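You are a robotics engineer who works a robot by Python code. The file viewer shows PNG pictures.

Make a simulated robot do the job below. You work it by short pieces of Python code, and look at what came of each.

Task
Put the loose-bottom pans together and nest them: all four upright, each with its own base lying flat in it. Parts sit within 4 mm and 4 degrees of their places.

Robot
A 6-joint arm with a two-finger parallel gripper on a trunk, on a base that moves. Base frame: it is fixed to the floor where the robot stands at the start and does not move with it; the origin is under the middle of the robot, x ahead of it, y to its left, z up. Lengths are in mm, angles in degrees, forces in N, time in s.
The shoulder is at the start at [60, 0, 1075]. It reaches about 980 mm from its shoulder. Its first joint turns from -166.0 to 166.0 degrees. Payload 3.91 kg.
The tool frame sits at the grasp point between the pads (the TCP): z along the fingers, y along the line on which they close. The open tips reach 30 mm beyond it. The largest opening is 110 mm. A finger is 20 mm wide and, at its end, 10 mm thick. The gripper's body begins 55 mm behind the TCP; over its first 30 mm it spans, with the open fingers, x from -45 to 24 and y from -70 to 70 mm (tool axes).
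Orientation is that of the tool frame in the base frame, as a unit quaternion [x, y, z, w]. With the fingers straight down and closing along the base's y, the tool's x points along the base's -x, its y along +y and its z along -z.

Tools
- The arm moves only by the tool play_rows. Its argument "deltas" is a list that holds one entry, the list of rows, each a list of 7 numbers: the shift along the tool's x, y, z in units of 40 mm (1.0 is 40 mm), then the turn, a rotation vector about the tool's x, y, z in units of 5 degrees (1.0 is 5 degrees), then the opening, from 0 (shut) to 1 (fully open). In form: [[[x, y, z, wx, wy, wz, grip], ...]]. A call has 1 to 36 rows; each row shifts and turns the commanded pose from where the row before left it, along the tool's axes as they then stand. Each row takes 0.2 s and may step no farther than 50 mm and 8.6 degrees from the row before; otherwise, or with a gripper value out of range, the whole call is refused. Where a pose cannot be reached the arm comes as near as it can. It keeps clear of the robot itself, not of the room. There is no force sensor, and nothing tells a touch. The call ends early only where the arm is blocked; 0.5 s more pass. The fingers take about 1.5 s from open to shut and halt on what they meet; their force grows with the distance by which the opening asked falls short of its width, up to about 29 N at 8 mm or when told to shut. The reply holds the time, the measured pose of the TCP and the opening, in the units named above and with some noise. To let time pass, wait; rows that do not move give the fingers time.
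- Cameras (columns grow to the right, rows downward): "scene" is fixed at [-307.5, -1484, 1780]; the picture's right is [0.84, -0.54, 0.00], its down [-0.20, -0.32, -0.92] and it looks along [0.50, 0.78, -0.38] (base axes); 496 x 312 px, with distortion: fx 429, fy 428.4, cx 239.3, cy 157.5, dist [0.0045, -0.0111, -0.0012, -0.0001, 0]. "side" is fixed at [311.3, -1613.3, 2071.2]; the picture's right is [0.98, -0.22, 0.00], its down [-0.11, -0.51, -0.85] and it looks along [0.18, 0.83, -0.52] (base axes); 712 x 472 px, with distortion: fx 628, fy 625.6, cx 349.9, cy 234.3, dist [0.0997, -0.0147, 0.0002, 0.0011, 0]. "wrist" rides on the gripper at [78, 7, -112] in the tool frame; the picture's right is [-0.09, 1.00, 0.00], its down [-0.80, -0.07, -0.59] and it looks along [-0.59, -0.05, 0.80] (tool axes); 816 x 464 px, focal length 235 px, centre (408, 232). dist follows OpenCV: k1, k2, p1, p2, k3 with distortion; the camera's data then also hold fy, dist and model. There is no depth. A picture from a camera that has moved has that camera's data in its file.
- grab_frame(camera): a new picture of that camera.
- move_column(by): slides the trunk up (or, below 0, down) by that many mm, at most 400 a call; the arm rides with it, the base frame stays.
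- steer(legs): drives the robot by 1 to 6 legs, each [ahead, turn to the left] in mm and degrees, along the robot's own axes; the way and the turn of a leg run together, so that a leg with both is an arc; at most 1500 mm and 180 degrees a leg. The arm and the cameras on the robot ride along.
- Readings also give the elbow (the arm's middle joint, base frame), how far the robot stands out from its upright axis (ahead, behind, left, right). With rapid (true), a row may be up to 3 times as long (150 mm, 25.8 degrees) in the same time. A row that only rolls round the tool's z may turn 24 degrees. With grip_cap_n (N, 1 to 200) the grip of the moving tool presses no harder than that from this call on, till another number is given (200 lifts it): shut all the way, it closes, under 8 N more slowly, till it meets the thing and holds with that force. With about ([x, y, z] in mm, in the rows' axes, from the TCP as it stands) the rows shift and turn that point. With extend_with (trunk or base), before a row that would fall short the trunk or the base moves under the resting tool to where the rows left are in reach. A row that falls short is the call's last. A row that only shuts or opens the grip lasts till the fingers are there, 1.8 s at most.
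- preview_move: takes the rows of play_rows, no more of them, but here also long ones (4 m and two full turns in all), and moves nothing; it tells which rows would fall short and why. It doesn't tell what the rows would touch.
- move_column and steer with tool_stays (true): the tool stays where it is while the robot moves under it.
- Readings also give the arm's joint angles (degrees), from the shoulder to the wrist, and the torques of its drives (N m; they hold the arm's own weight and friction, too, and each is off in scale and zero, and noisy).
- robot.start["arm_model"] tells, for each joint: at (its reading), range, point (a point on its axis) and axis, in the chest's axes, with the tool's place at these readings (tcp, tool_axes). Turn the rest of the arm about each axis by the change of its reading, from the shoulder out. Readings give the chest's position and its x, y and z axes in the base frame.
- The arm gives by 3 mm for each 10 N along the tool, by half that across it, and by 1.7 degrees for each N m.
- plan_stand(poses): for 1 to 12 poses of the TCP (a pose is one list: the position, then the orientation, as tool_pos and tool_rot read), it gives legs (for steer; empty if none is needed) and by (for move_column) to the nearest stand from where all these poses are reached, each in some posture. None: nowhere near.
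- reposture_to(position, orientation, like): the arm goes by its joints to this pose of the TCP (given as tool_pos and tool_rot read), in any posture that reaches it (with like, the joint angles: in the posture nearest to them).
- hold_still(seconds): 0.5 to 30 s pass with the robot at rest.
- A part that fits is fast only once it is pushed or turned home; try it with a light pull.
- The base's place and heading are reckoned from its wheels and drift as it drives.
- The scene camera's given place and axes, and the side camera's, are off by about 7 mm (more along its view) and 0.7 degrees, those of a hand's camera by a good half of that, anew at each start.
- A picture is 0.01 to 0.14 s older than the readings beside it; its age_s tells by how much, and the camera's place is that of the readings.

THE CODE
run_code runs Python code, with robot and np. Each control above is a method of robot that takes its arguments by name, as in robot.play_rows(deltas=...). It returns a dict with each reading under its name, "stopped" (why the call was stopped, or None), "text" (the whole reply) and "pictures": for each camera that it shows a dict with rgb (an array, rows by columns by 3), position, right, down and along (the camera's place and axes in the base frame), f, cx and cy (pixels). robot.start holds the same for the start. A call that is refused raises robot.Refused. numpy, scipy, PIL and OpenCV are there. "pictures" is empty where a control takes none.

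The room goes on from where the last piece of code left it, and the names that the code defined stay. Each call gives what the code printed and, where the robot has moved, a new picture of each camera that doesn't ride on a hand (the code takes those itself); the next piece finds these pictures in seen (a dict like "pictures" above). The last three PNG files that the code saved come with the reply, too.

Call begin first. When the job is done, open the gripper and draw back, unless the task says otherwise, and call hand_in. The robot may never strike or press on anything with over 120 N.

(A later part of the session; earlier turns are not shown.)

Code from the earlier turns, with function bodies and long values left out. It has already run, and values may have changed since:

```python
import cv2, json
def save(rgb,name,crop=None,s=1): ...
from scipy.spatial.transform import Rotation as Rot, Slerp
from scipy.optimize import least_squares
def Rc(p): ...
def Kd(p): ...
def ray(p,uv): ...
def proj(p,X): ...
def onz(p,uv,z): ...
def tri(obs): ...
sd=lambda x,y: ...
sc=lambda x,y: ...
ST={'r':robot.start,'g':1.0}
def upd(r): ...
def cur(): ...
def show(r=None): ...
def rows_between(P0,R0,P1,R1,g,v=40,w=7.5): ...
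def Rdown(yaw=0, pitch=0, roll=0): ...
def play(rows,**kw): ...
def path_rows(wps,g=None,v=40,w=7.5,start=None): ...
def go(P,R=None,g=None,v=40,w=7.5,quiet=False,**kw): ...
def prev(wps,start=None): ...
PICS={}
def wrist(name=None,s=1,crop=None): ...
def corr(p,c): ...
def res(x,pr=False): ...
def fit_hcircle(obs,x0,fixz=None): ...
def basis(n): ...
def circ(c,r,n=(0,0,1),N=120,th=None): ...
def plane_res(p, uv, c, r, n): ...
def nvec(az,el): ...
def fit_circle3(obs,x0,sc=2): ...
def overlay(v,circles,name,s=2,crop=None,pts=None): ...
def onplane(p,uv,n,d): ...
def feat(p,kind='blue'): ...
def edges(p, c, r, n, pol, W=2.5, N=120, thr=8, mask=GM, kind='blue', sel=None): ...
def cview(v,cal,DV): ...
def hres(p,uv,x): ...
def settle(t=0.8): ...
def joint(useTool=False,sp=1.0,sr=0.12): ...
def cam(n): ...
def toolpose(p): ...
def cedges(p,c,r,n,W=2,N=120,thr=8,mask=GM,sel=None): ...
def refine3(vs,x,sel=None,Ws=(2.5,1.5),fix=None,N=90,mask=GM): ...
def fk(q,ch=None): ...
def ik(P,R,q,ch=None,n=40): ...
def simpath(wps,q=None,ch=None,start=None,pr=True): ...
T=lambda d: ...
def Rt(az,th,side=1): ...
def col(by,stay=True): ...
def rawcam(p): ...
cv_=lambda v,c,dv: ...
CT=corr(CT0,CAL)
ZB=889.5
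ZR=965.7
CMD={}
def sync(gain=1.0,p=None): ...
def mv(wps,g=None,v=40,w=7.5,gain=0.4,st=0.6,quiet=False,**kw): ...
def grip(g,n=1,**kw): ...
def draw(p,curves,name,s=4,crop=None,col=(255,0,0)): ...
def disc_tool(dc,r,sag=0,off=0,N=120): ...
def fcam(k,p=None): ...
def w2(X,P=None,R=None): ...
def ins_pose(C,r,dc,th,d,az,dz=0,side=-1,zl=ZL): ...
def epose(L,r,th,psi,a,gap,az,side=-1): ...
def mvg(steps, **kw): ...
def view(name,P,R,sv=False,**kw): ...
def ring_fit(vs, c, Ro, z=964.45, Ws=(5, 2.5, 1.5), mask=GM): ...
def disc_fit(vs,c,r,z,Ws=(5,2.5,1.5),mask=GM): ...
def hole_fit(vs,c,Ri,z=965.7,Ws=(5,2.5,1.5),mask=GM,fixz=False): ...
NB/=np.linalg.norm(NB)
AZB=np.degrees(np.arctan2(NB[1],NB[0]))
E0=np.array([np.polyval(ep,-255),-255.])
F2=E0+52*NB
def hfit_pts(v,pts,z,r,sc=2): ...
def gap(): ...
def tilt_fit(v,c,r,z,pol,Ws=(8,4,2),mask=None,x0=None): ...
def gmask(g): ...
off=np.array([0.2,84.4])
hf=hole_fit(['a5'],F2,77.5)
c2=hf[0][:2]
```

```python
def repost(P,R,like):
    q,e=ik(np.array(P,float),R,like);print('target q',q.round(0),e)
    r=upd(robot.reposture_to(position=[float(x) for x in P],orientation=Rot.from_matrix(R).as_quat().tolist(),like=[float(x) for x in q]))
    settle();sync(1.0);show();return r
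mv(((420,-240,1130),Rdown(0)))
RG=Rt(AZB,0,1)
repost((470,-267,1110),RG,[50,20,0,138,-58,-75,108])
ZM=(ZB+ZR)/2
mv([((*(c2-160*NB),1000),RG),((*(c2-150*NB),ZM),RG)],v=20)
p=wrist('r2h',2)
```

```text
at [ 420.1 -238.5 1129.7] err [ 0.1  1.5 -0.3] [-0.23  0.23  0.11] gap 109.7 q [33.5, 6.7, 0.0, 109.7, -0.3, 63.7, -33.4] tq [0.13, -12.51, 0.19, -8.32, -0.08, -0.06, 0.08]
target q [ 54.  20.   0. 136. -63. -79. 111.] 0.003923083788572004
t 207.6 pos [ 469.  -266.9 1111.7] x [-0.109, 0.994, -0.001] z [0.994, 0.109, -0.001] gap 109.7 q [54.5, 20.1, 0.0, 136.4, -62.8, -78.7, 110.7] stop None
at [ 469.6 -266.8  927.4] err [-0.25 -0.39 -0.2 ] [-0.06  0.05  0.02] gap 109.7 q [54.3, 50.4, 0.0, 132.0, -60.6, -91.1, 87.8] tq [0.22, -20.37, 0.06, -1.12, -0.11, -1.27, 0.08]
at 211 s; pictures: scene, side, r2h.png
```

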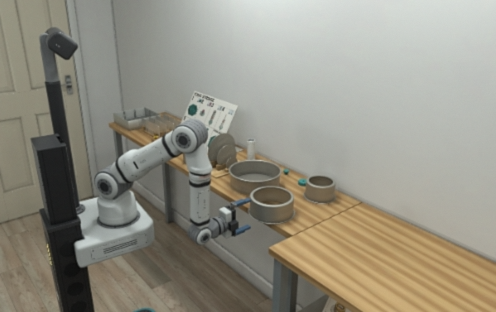

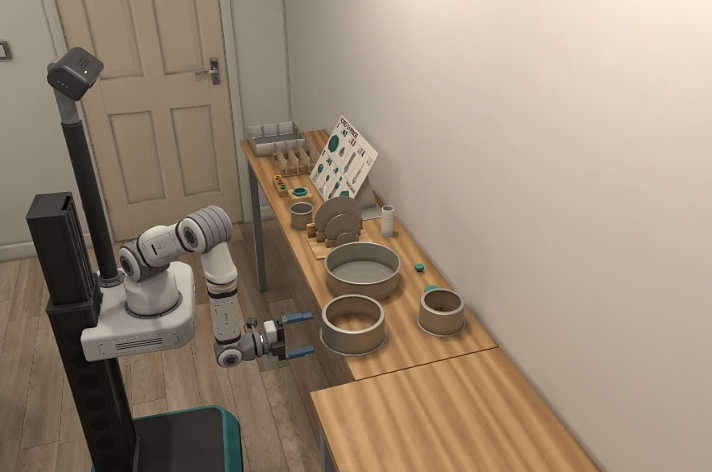

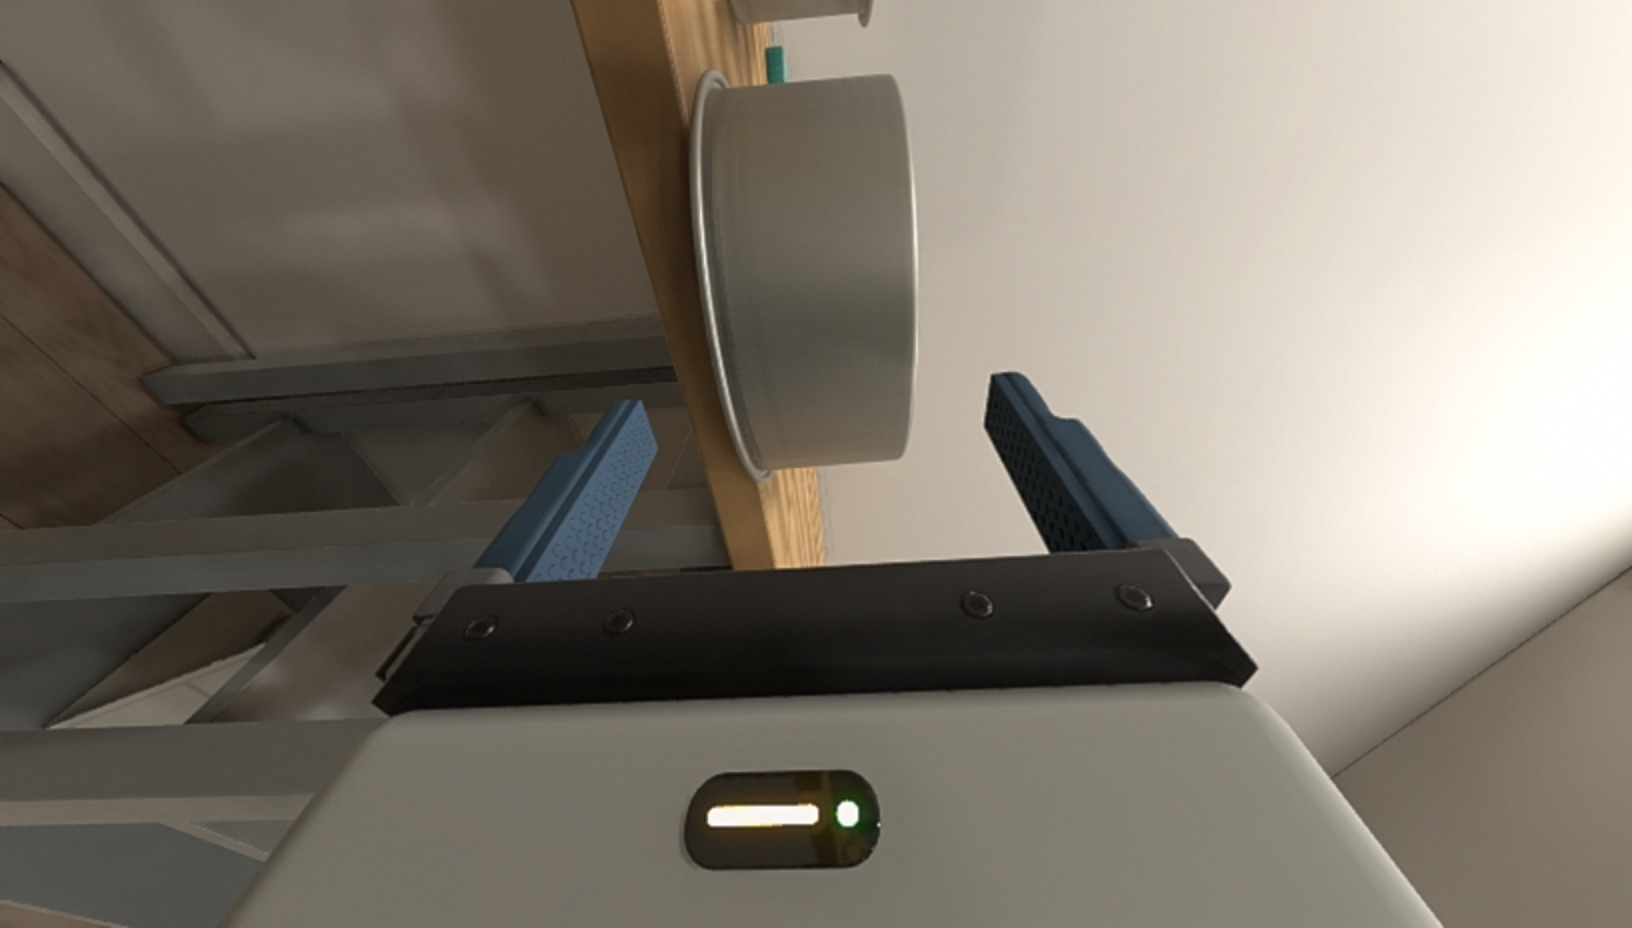

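```python
edge=np.array([np.r_[E0+t*np.array([-NB[1],NB[0]]),ZB] for t in np.arange(-150,150,5)])
draw(cam('r2h'),[circ((*c2,ZB+2),95.5,N=200),circ((*c2,ZR),87,N=200),edge],'a.png',6,(320,20,480,260),None)
mv(((*(c2-92.5*NB),ZM),RG),v=8)
p=wrist('r2i',2)
```

```text
at [ 527.4 -260.1  927.1] err [ 0.39  0.07 -0.5 ] [-0.06  0.05  0.02] gap 109.7 q [46.8, 50.9, 0.0, 126.8, -53.1, -88.6, 91.7] tq [0.16, -21.03, 0.02, -1.93, -0.04, -1.27, 0.07]
at 213 s; pictures: scene, side, a.png, r2i.png
```

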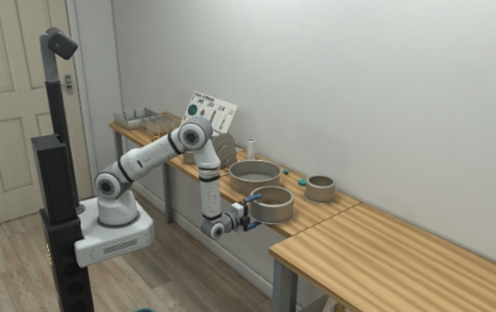

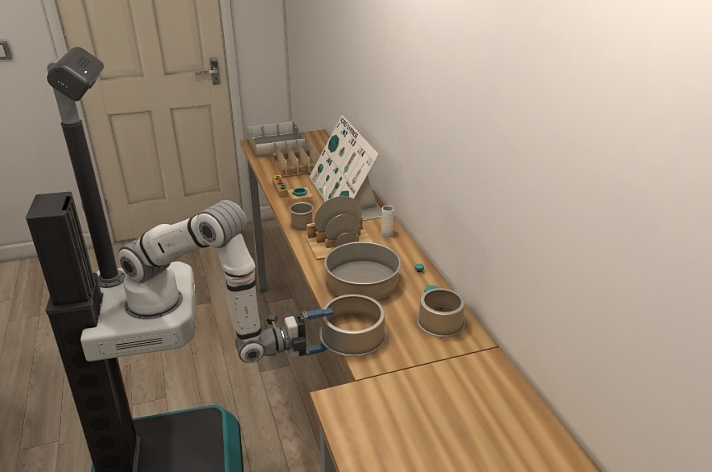

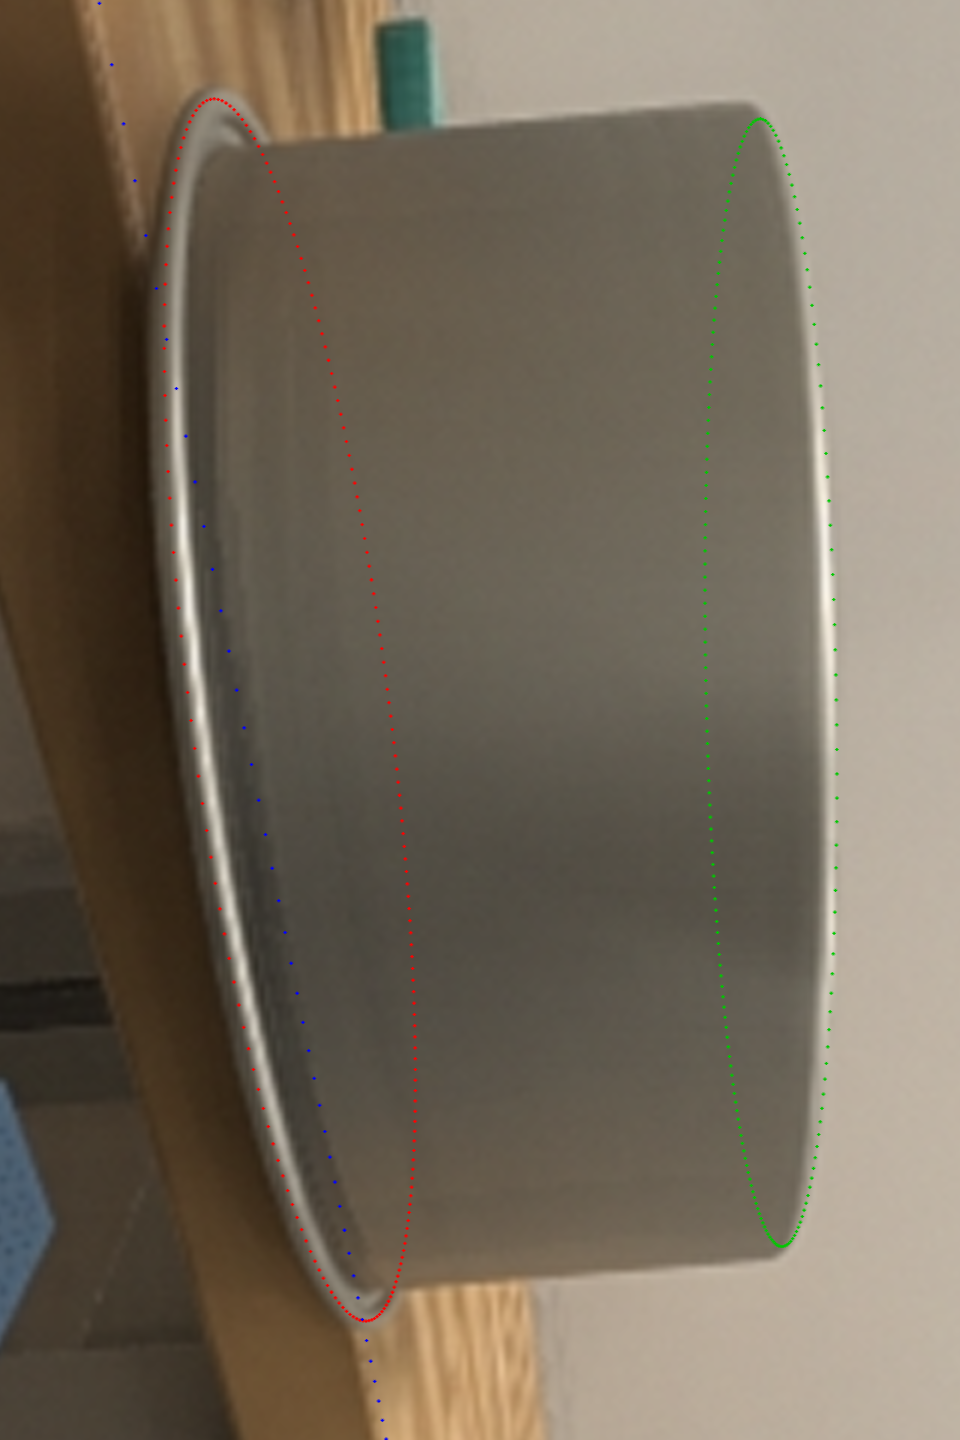

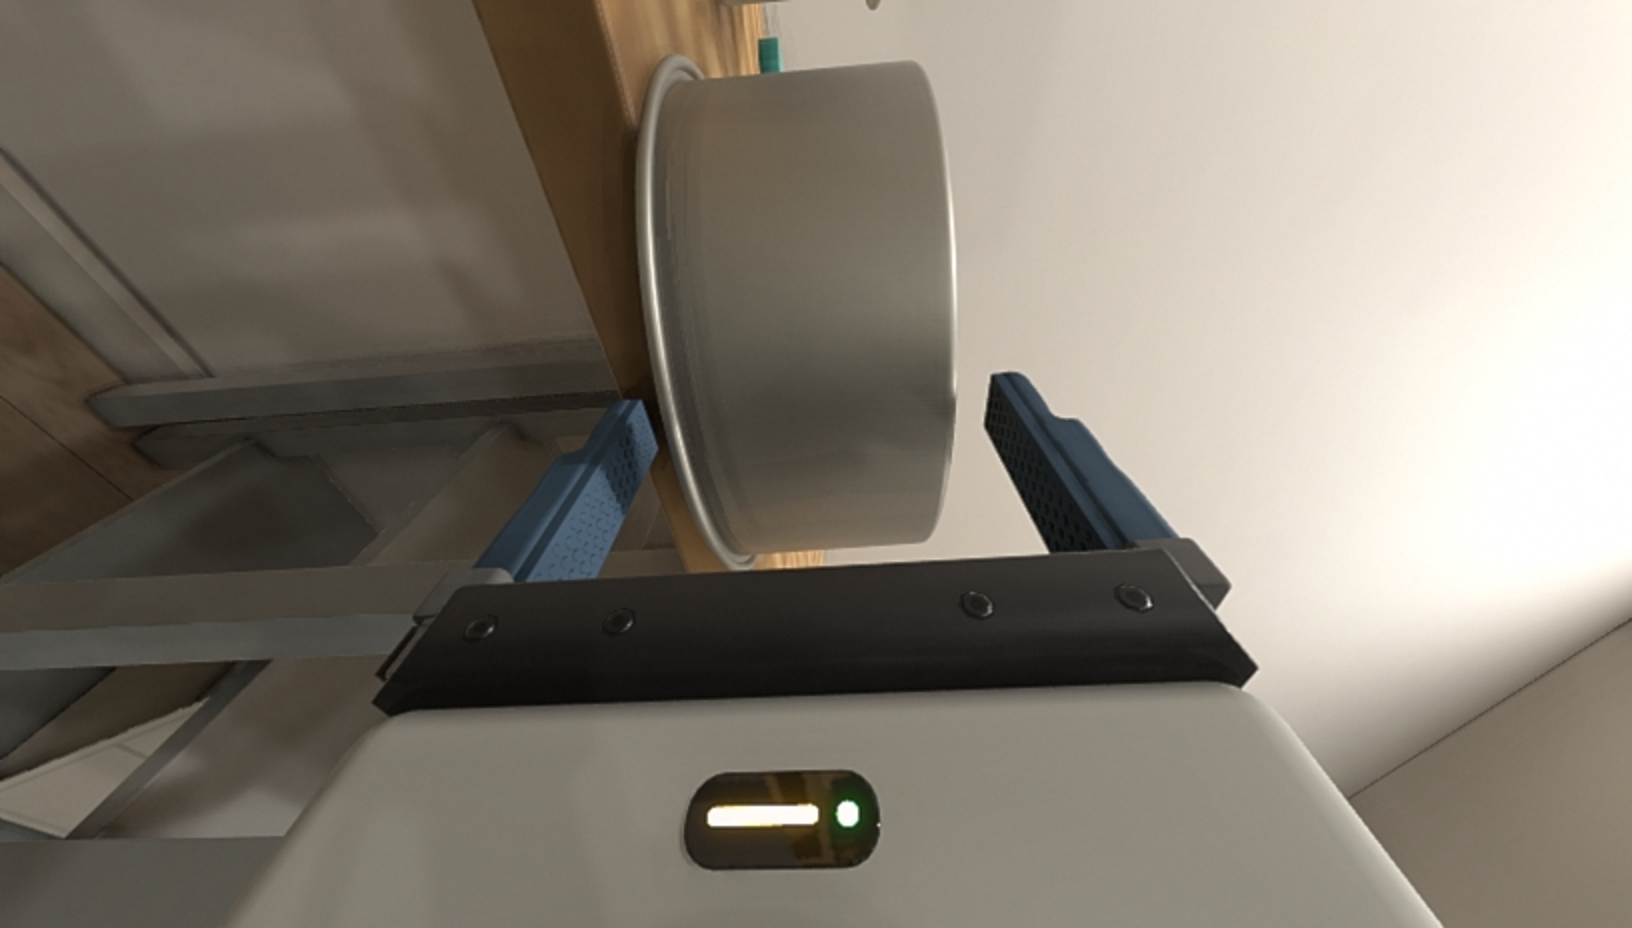

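```python
mv((CMD['P']+[0,0,0.3],None),gain=0)
grip(84/110,n=4,grip_cap_n=10)
grip(73/110,n=6)
assert 73.5<gap()<79
grip(69/110,n=3,grip_cap_n=18)
grip(65/110,n=3,grip_cap_n=26)
assert 72<gap()<79
p=wrist('r2j')
mv((CMD['P']+[0,0,15],None),v=4,gain=0)
p=wrist('r2k',2)
```

```text
at [ 527.3 -260.1  927.1] err [ 0.14  0.04 -0.6 ] [-0.04  0.03  0.01] gap 109.7 q [46.8, 50.9, 0.0, 126.8, -53.1, -88.6, 91.7] tq [0.24, -20.85, 0.02, -1.97, 0.0, -1.25, 0.08]
gap 88.7 pos [ 528.4 -259.3  926.6] None
gap 75.8 pos [ 528.5 -259.   927.3] None
gap 75.7 pos [ 528.4 -259.1  927.2] None
gap 75.7 pos [ 528.4 -259.1  927.1] None
at [ 529.4 -259.5  941.4] err [ 2.24  0.64 -1.3 ] [ 0.08  0.04 -0.1 ] gap 75.7 q [46.8, 48.7, 0.0, 127.7, -53.0, -87.8, 92.9] tq [0.21, -21.62, 0.12, -2.8, 0.02, -1.87, 0.07]
at 225 s; pictures: scene, side, r2j.png, r2k.png
```

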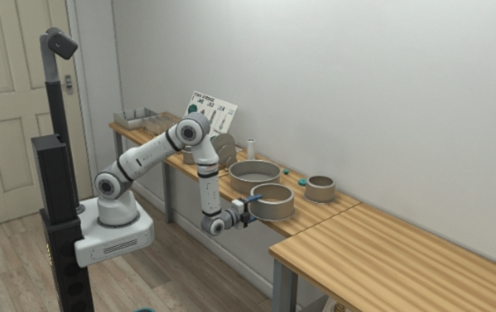

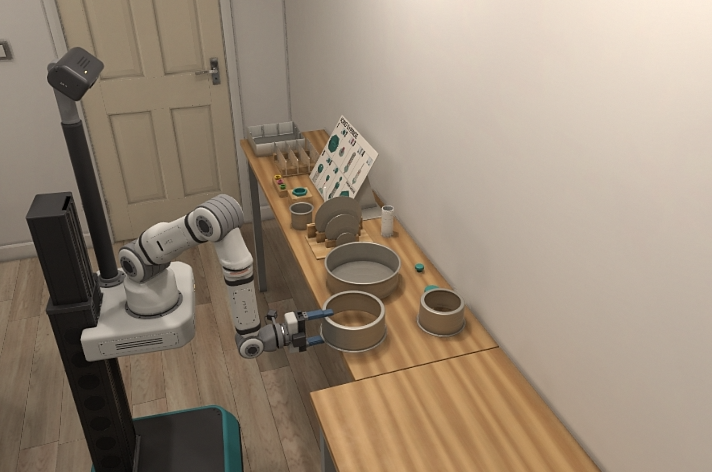

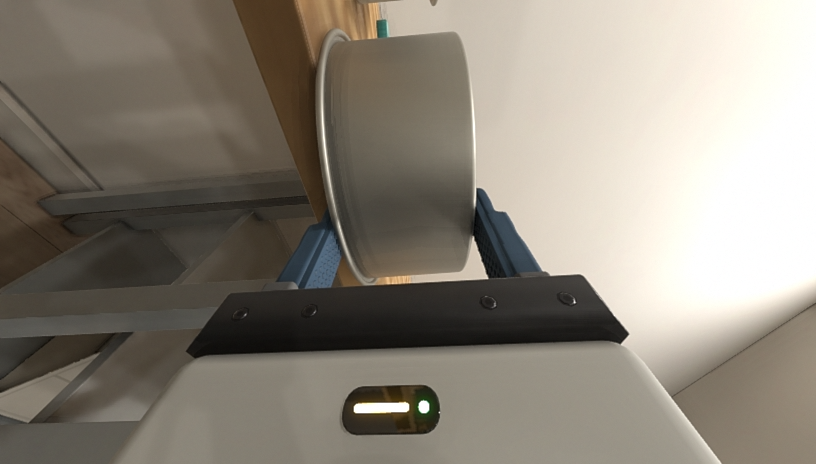

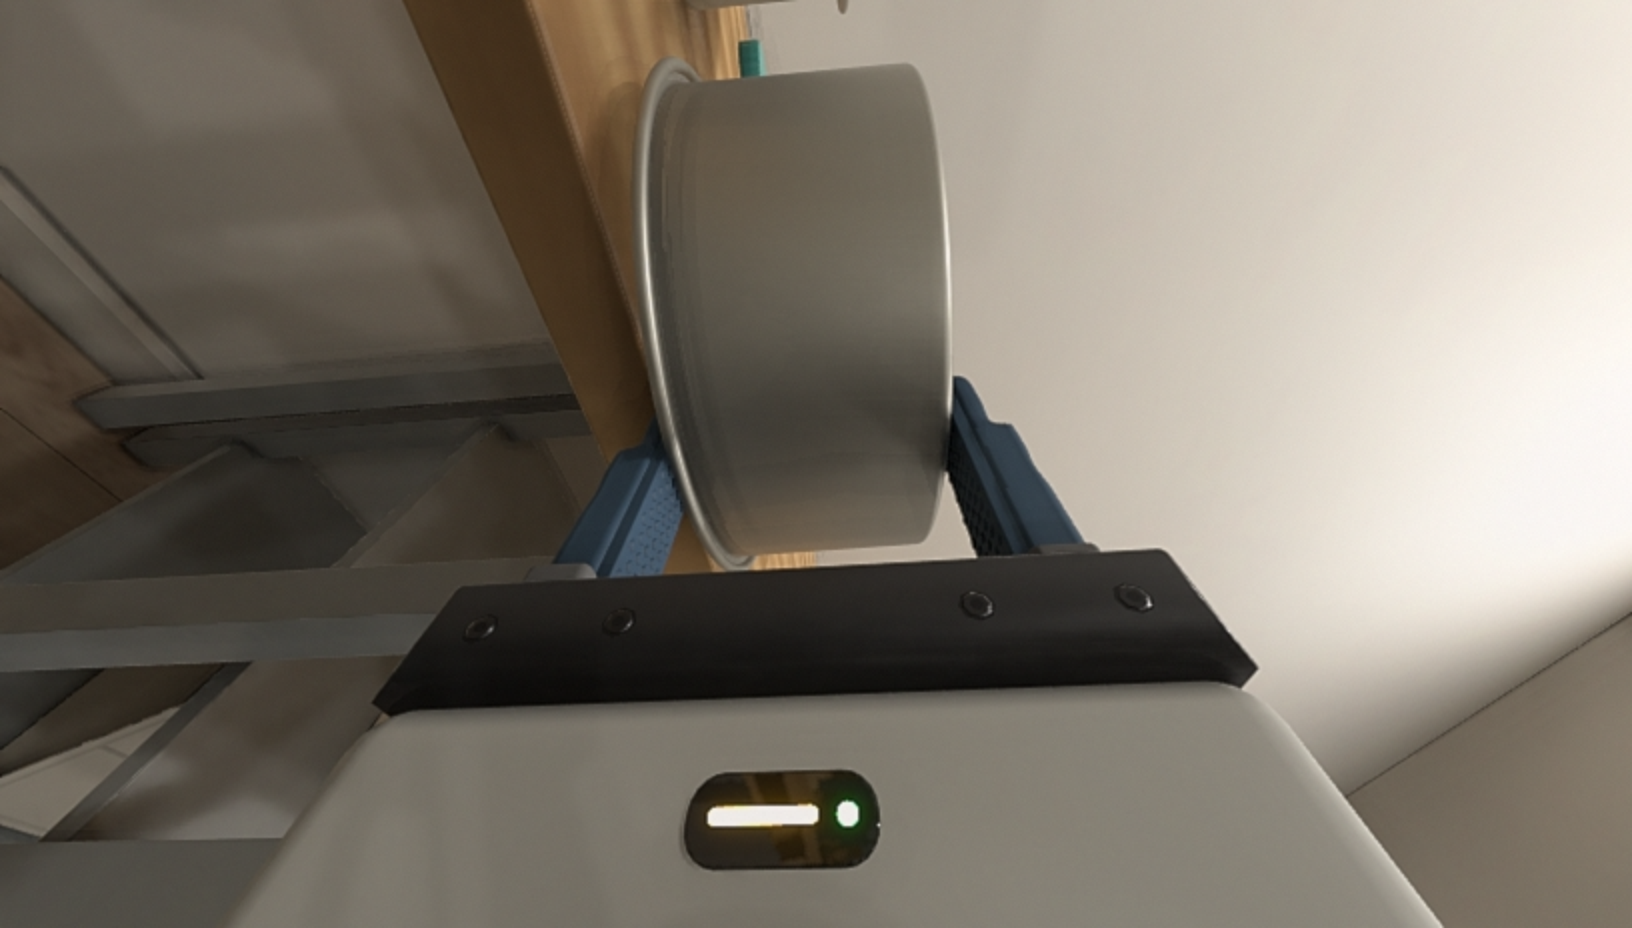

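```python
rz=lambda a:Rot.from_euler('z',a,degrees=True).as_matrix()
PF=np.r_[c2-62*NB,1035]
mv([((*(c2-92.5*NB),1000),RG),(PF,RG)],v=15,grip_cap_n=29)
p=wrist('r2l')
mv((PF,RG@rz(-50)),w=7,st=0.5,gain=0)
p=wrist('r2m')
im=np.hstack([PICS[k]['rgb'][:300,260:560] for k in ('r2l','r2m')]);save(im,'a.png',None,3)
```

```text
at [ 558.4 -256.3 1033.2] err [ 1.07  0.56 -1.8 ] [ 0.11  0.01 -0.04] gap 75.7 q [43.4, 35.3, 0.0, 127.9, -50.7, -79.2, 103.0] tq [0.06, -20.03, 0.08, -4.74, 0.28, -1.83, 0.07]
at [ 557.9 -257.4 1035.1] err [ 0.57 -0.54  0.1 ] [0.15 0.04 0.08] gap 75.7 q [43.5, 35.1, 0.0, 127.9, -51.1, -79.1, 53.4] tq [0.24, -20.1, 0.04, -4.6, 0.29, -1.83, 0.11]
at 230 s; pictures: scene, side, r2l.png, r2m.png, a.png
```

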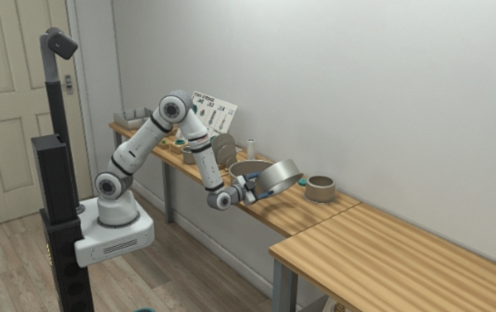

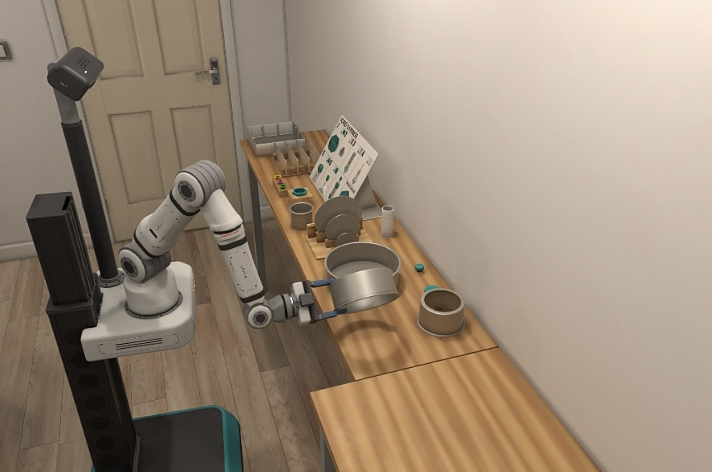

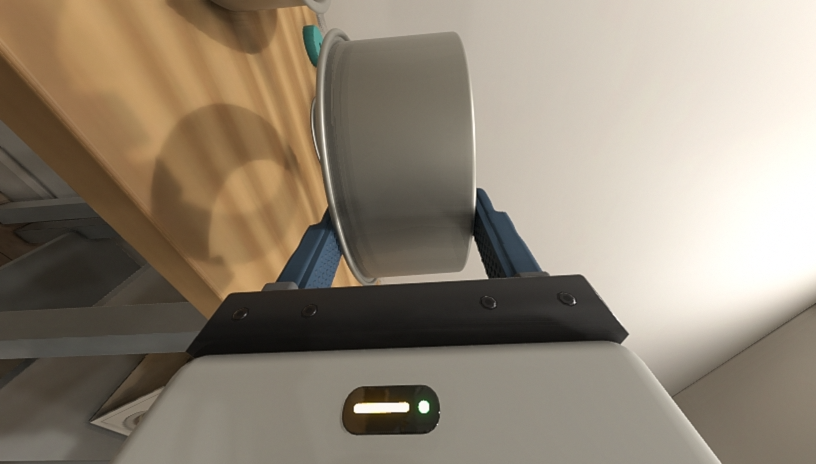

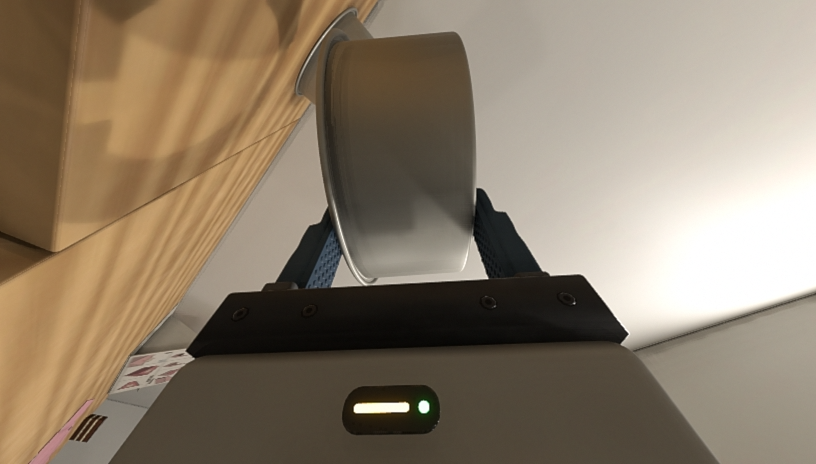

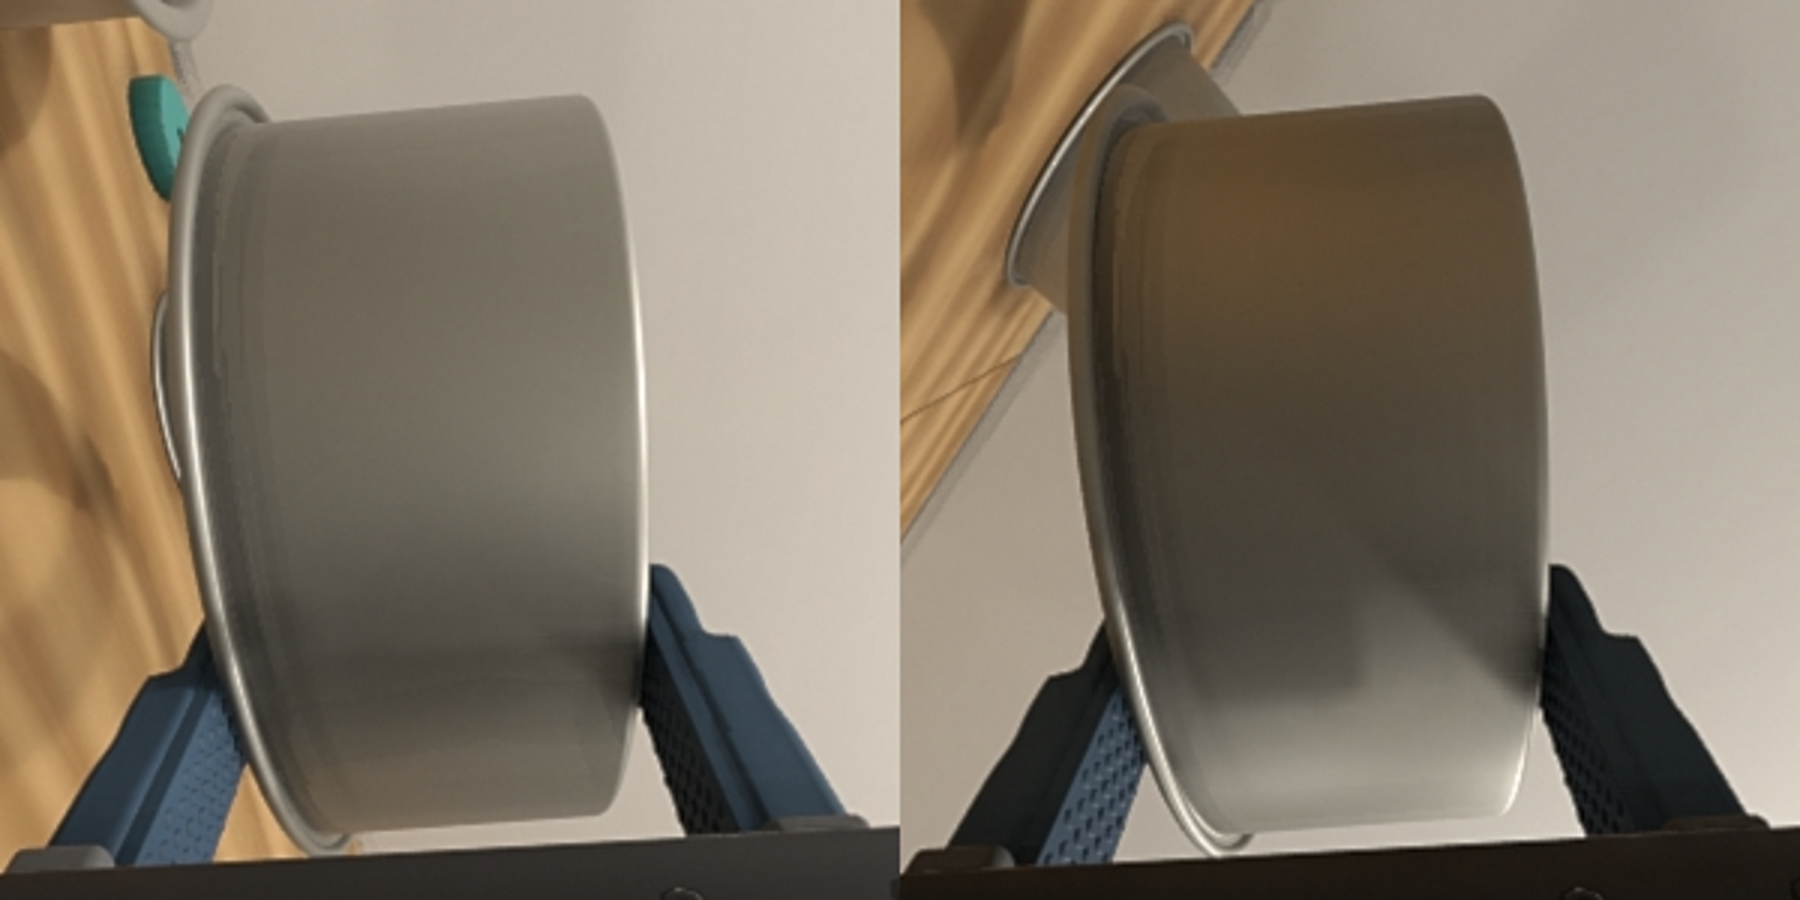

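```python
RG2=Rt(AZB,0,-1)
mv([(PF,RG@rz(-120)),(PF,RG2)],w=7,st=0.5)
p=wrist('r2n')
assert gap()>72
mv([((*(c2-92.5*NB),1000),RG2),((*(c2-92.5*NB),ZM+8),RG2)],v=12)
p=wrist('r2o',2)
```

```text
at [ 558.  -257.6 1033.5] err [ 0.67 -0.74 -1.5 ] [ 0.3  -0.16 -0.1 ] gap 75.7 q [43.6, 35.4, 0.0, 127.9, -51.0, -79.5, -76.8] tq [0.27, -20.2, -0.04, -4.82, 0.3, -1.82, 0.03]
at [ 528.8 -261.   936.7] err [ 1.79 -0.83  1.1 ] [0.   0.   0.07] gap 75.7 q [47.0, 49.5, 0.0, 127.4, -53.3, -88.2, -87.6] tq [0.15, -22.12, 0.07, -2.63, -0.02, -1.86, 0.04]
at 238 s; pictures: scene, side, r2n.png, r2o.png
```

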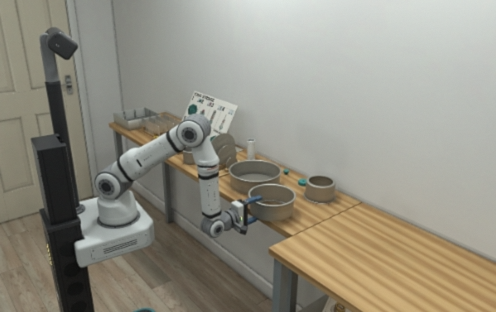

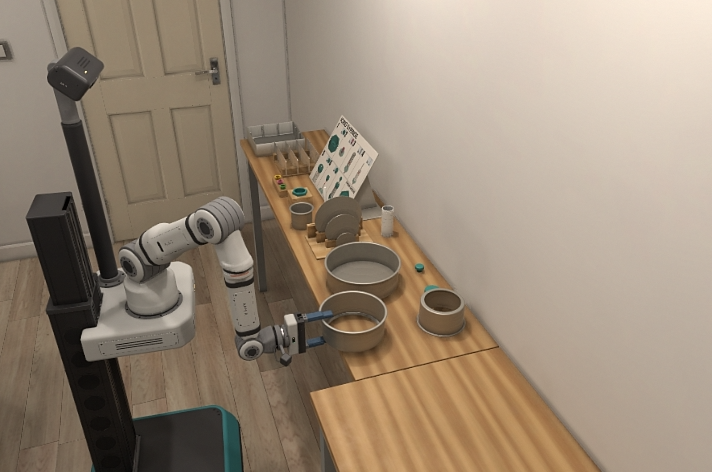

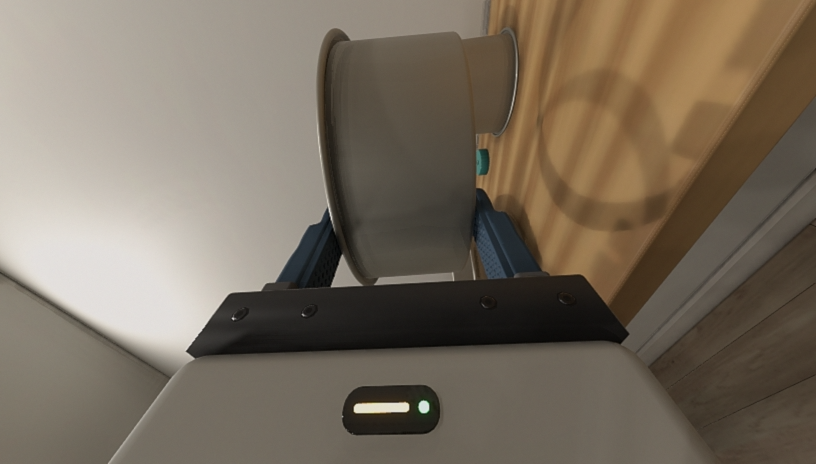

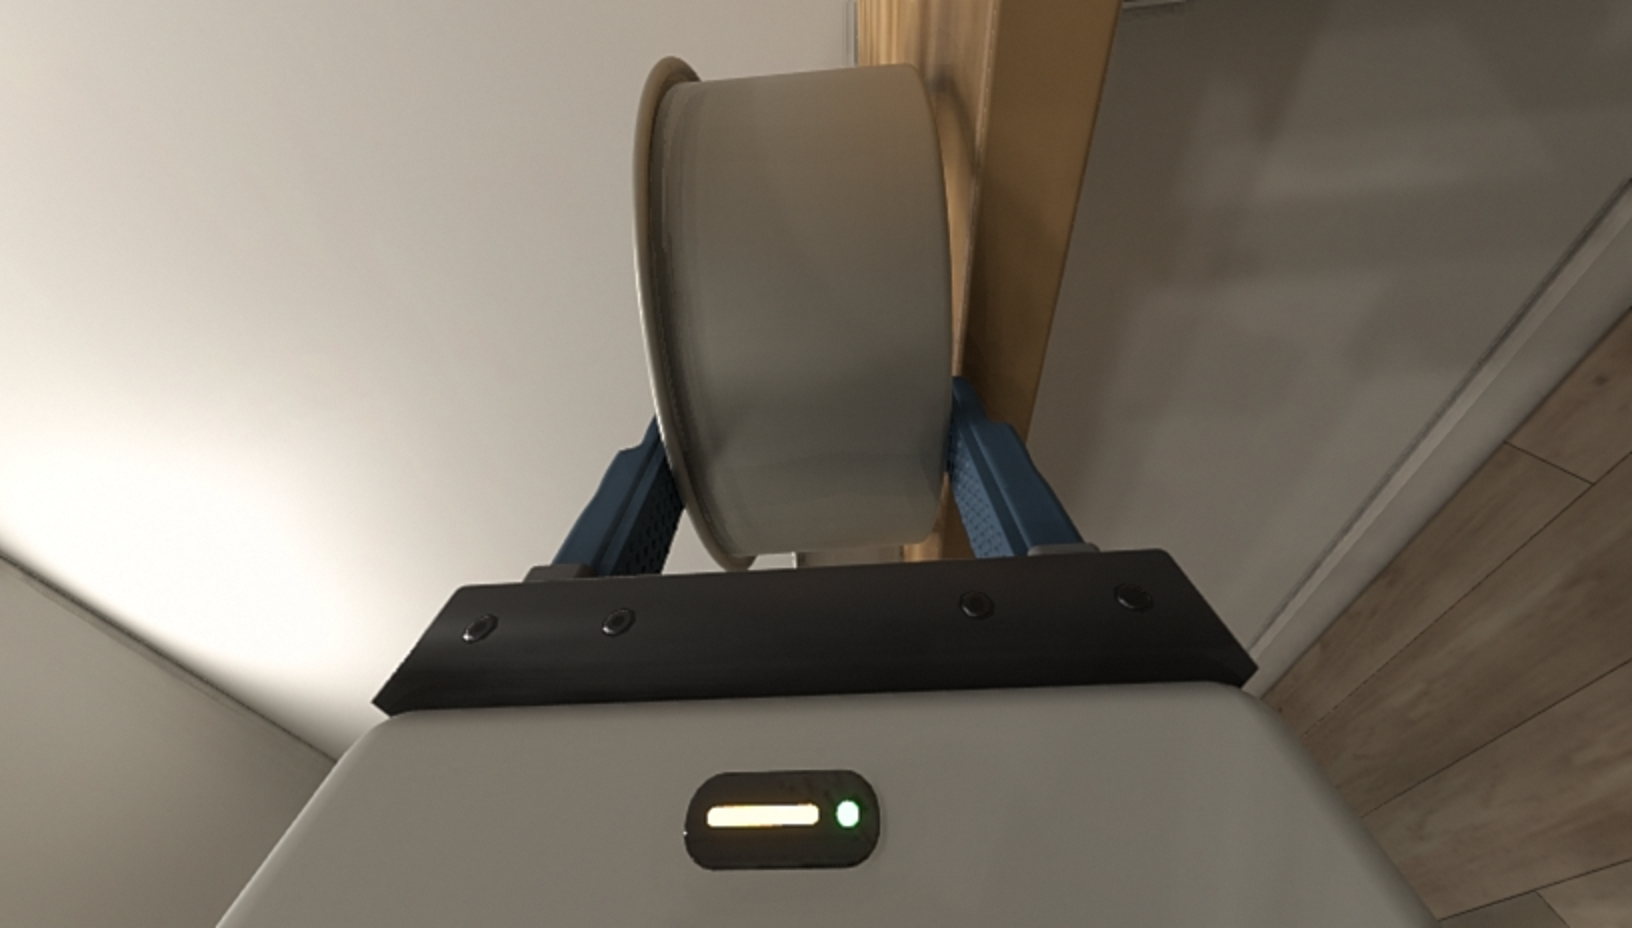

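```python
mv(((*(c2-92.5*NB),ZM),RG2),v=2,gain=0)
grip(1.0,n=4)
mv(((*(c2-150*NB),ZM),RG2),v=10)
p=wrist('r2p')
mv(((470,-267,1110),RG2),v=25)
repost((420,-240,1130),Rdown(0),[33,7,0,110,0,64,-33])
view('a6',(620,-240,1110),Rdown(0),True)
rf=ring_fit(['a6'],c2,95.6);print(rf,hole_fit(['a6'],c2,77.5,z=892.3))
```

```text
at [ 525.7 -260.4  927.5] err [-1.31 -0.23 -0.1 ] [ 0.01 -0.11 -0.04] gap 75.7 q [47.0, 50.8, 0.0, 127.1, -53.3, -88.8, -88.3] tq [0.03, -21.47, 0.06, -2.23, -0.1, -1.63, 0.06]
gap 109.8 pos [ 525.6 -257.8  927.3] None
at [ 467.1 -265.4  926. ] err [-2.75  1.01 -1.6 ] [ 0.01 -0.11 -0.04] gap 109.8 q [54.6, 50.4, 0.0, 132.2, -60.8, -91.3, -92.3] tq [0.16, -19.9, 0.08, -1.3, -0.11, -1.28, 0.03]
at [ 470.4 -264.5 1110.7] err [0.4 2.5 0.7] [ 0.01 -0.11 -0.04] gap 109.8 q [54.4, 20.1, 0.0, 136.5, -62.7, -78.8, -69.4] tq [0.24, -14.24, -0.05, -4.97, 0.32, -1.26, 0.03]
target q [ 34.   7.   0. 110.   0.  64. -34.] 1.0046351194245997e-05
t 251.5 pos [ 421.1 -239.2 1129.7] x [-1.0, -0.0, -0.004] z [0.004, -0.002, -1.0] gap 109.8 q [33.7, 6.6, 0.0, 109.8, 0.1, 63.4, -33.8] stop None
(array([ 616.46, -250.35,  964.85]), np.float64(0.20365846474678972), 180) (array([ 617.03, -250.19,  893.73]), np.float64(0.09981413346361907), 67)
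at 254 s; pictures: scene, side, r2p.png, a6.png
```

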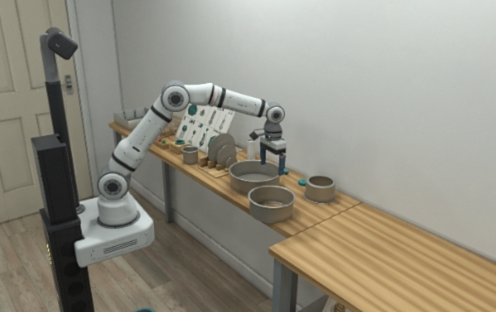

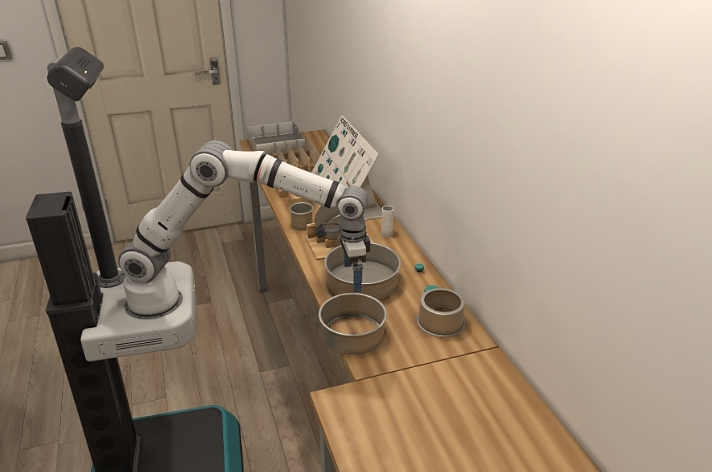

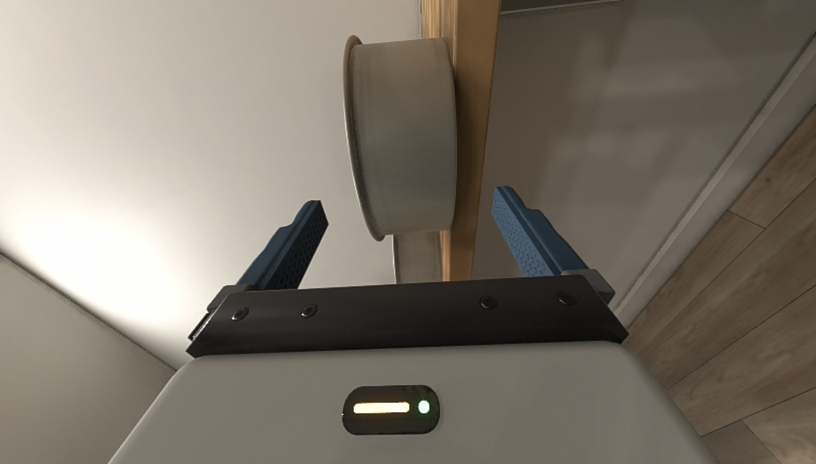

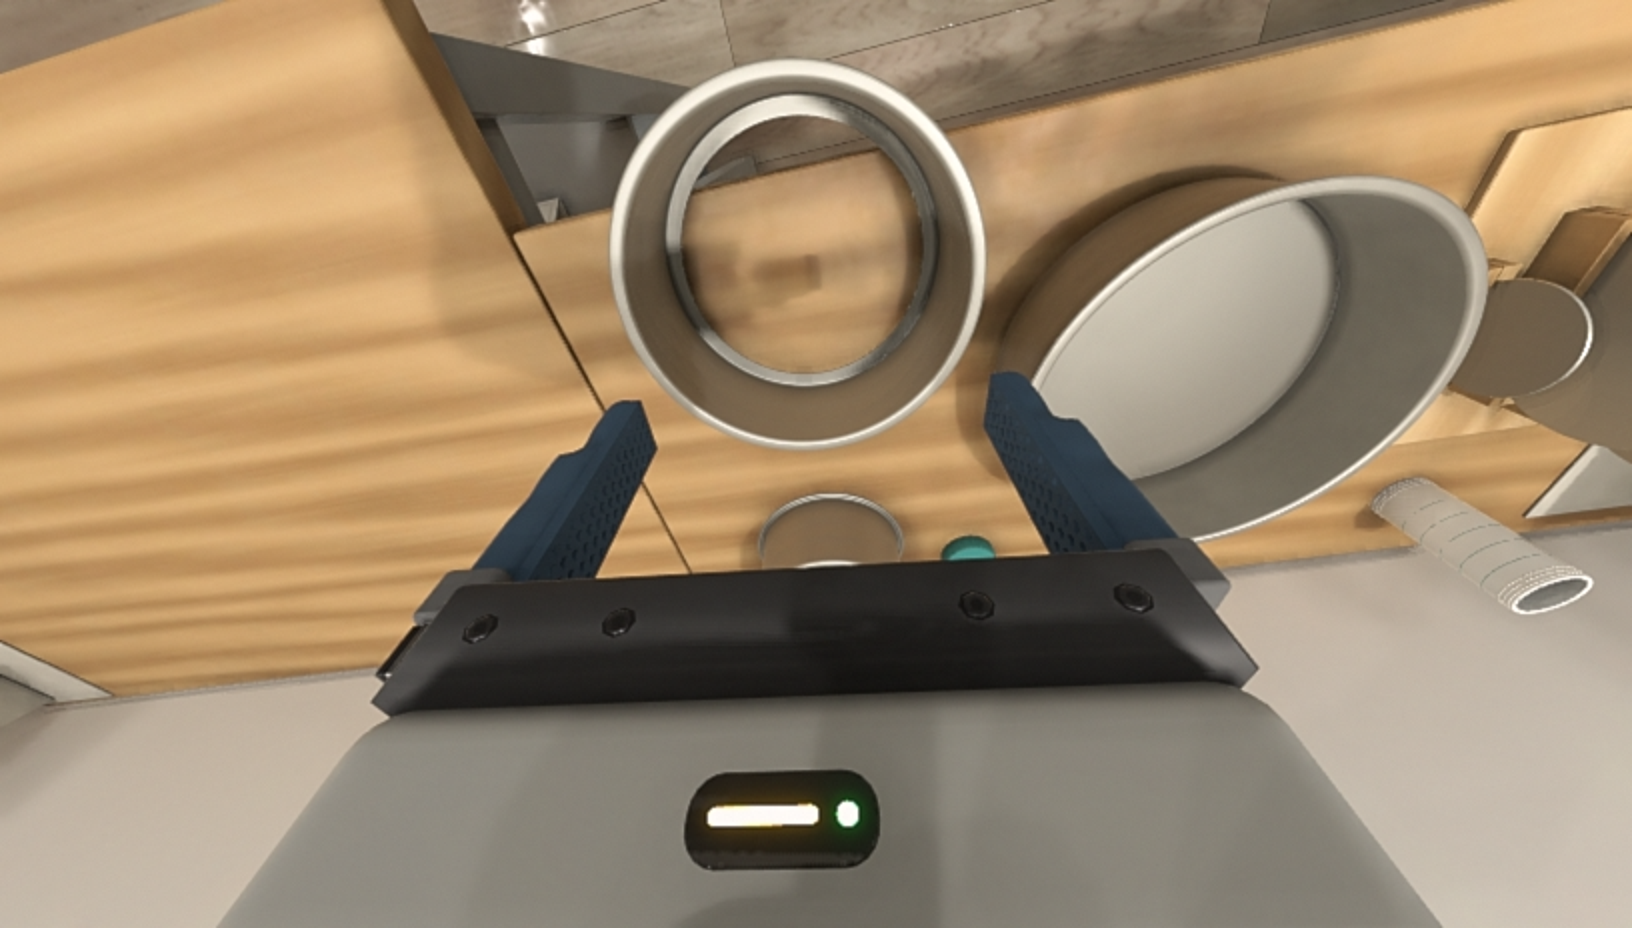

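```python
c2=np.array([616.7,-250.3])
mv(((c2[0],c2[1]+92.5,1030),Rdown(0)),g=24/110)
mv(((c2[0],c2[1]+92.5,938),Rdown(0)),v=12)
grip(12/110,n=5,grip_cap_n=8)
grip(5/110,n=6)
p=wrist('r2q',2);print(tilt_fit('r2q',c2,77.5,892.5,1,Ws=(3,2),mask=gmask(7)))
```

```text
at [ 616.2 -158.1 1030.5] err [-0.5 -0.3  0.5] [0.   0.23 0.  ] gap 24.3 q [15.8, 31.6, 0.0, 89.4, -0.2, 59.2, -15.6] tq [0.21, -21.65, 0.06, -7.84, -0.08, -0.04, 0.04]
at [ 615.8 -158.9  937.2] err [-0.9 -1.1 -0.8] [0.   0.23 0.  ] gap 24.3 q [15.9, 38.4, 0.0, 93.6, -0.3, 48.2, -15.7] tq [0.16, -22.98, 0.03, -6.98, -0.09, -0.04, 0.02]
gap 12.9 pos [ 616.3 -158.9  936.6] None
gap 8.1 pos [ 615.7 -158.6  940. ] None
(array([ 616.98, -250.74,  893.09,   -0.04,   -0.53]), np.float64(0.07133253713578815), 65)
at 263 s; pictures: scene, side, r2q.png
```

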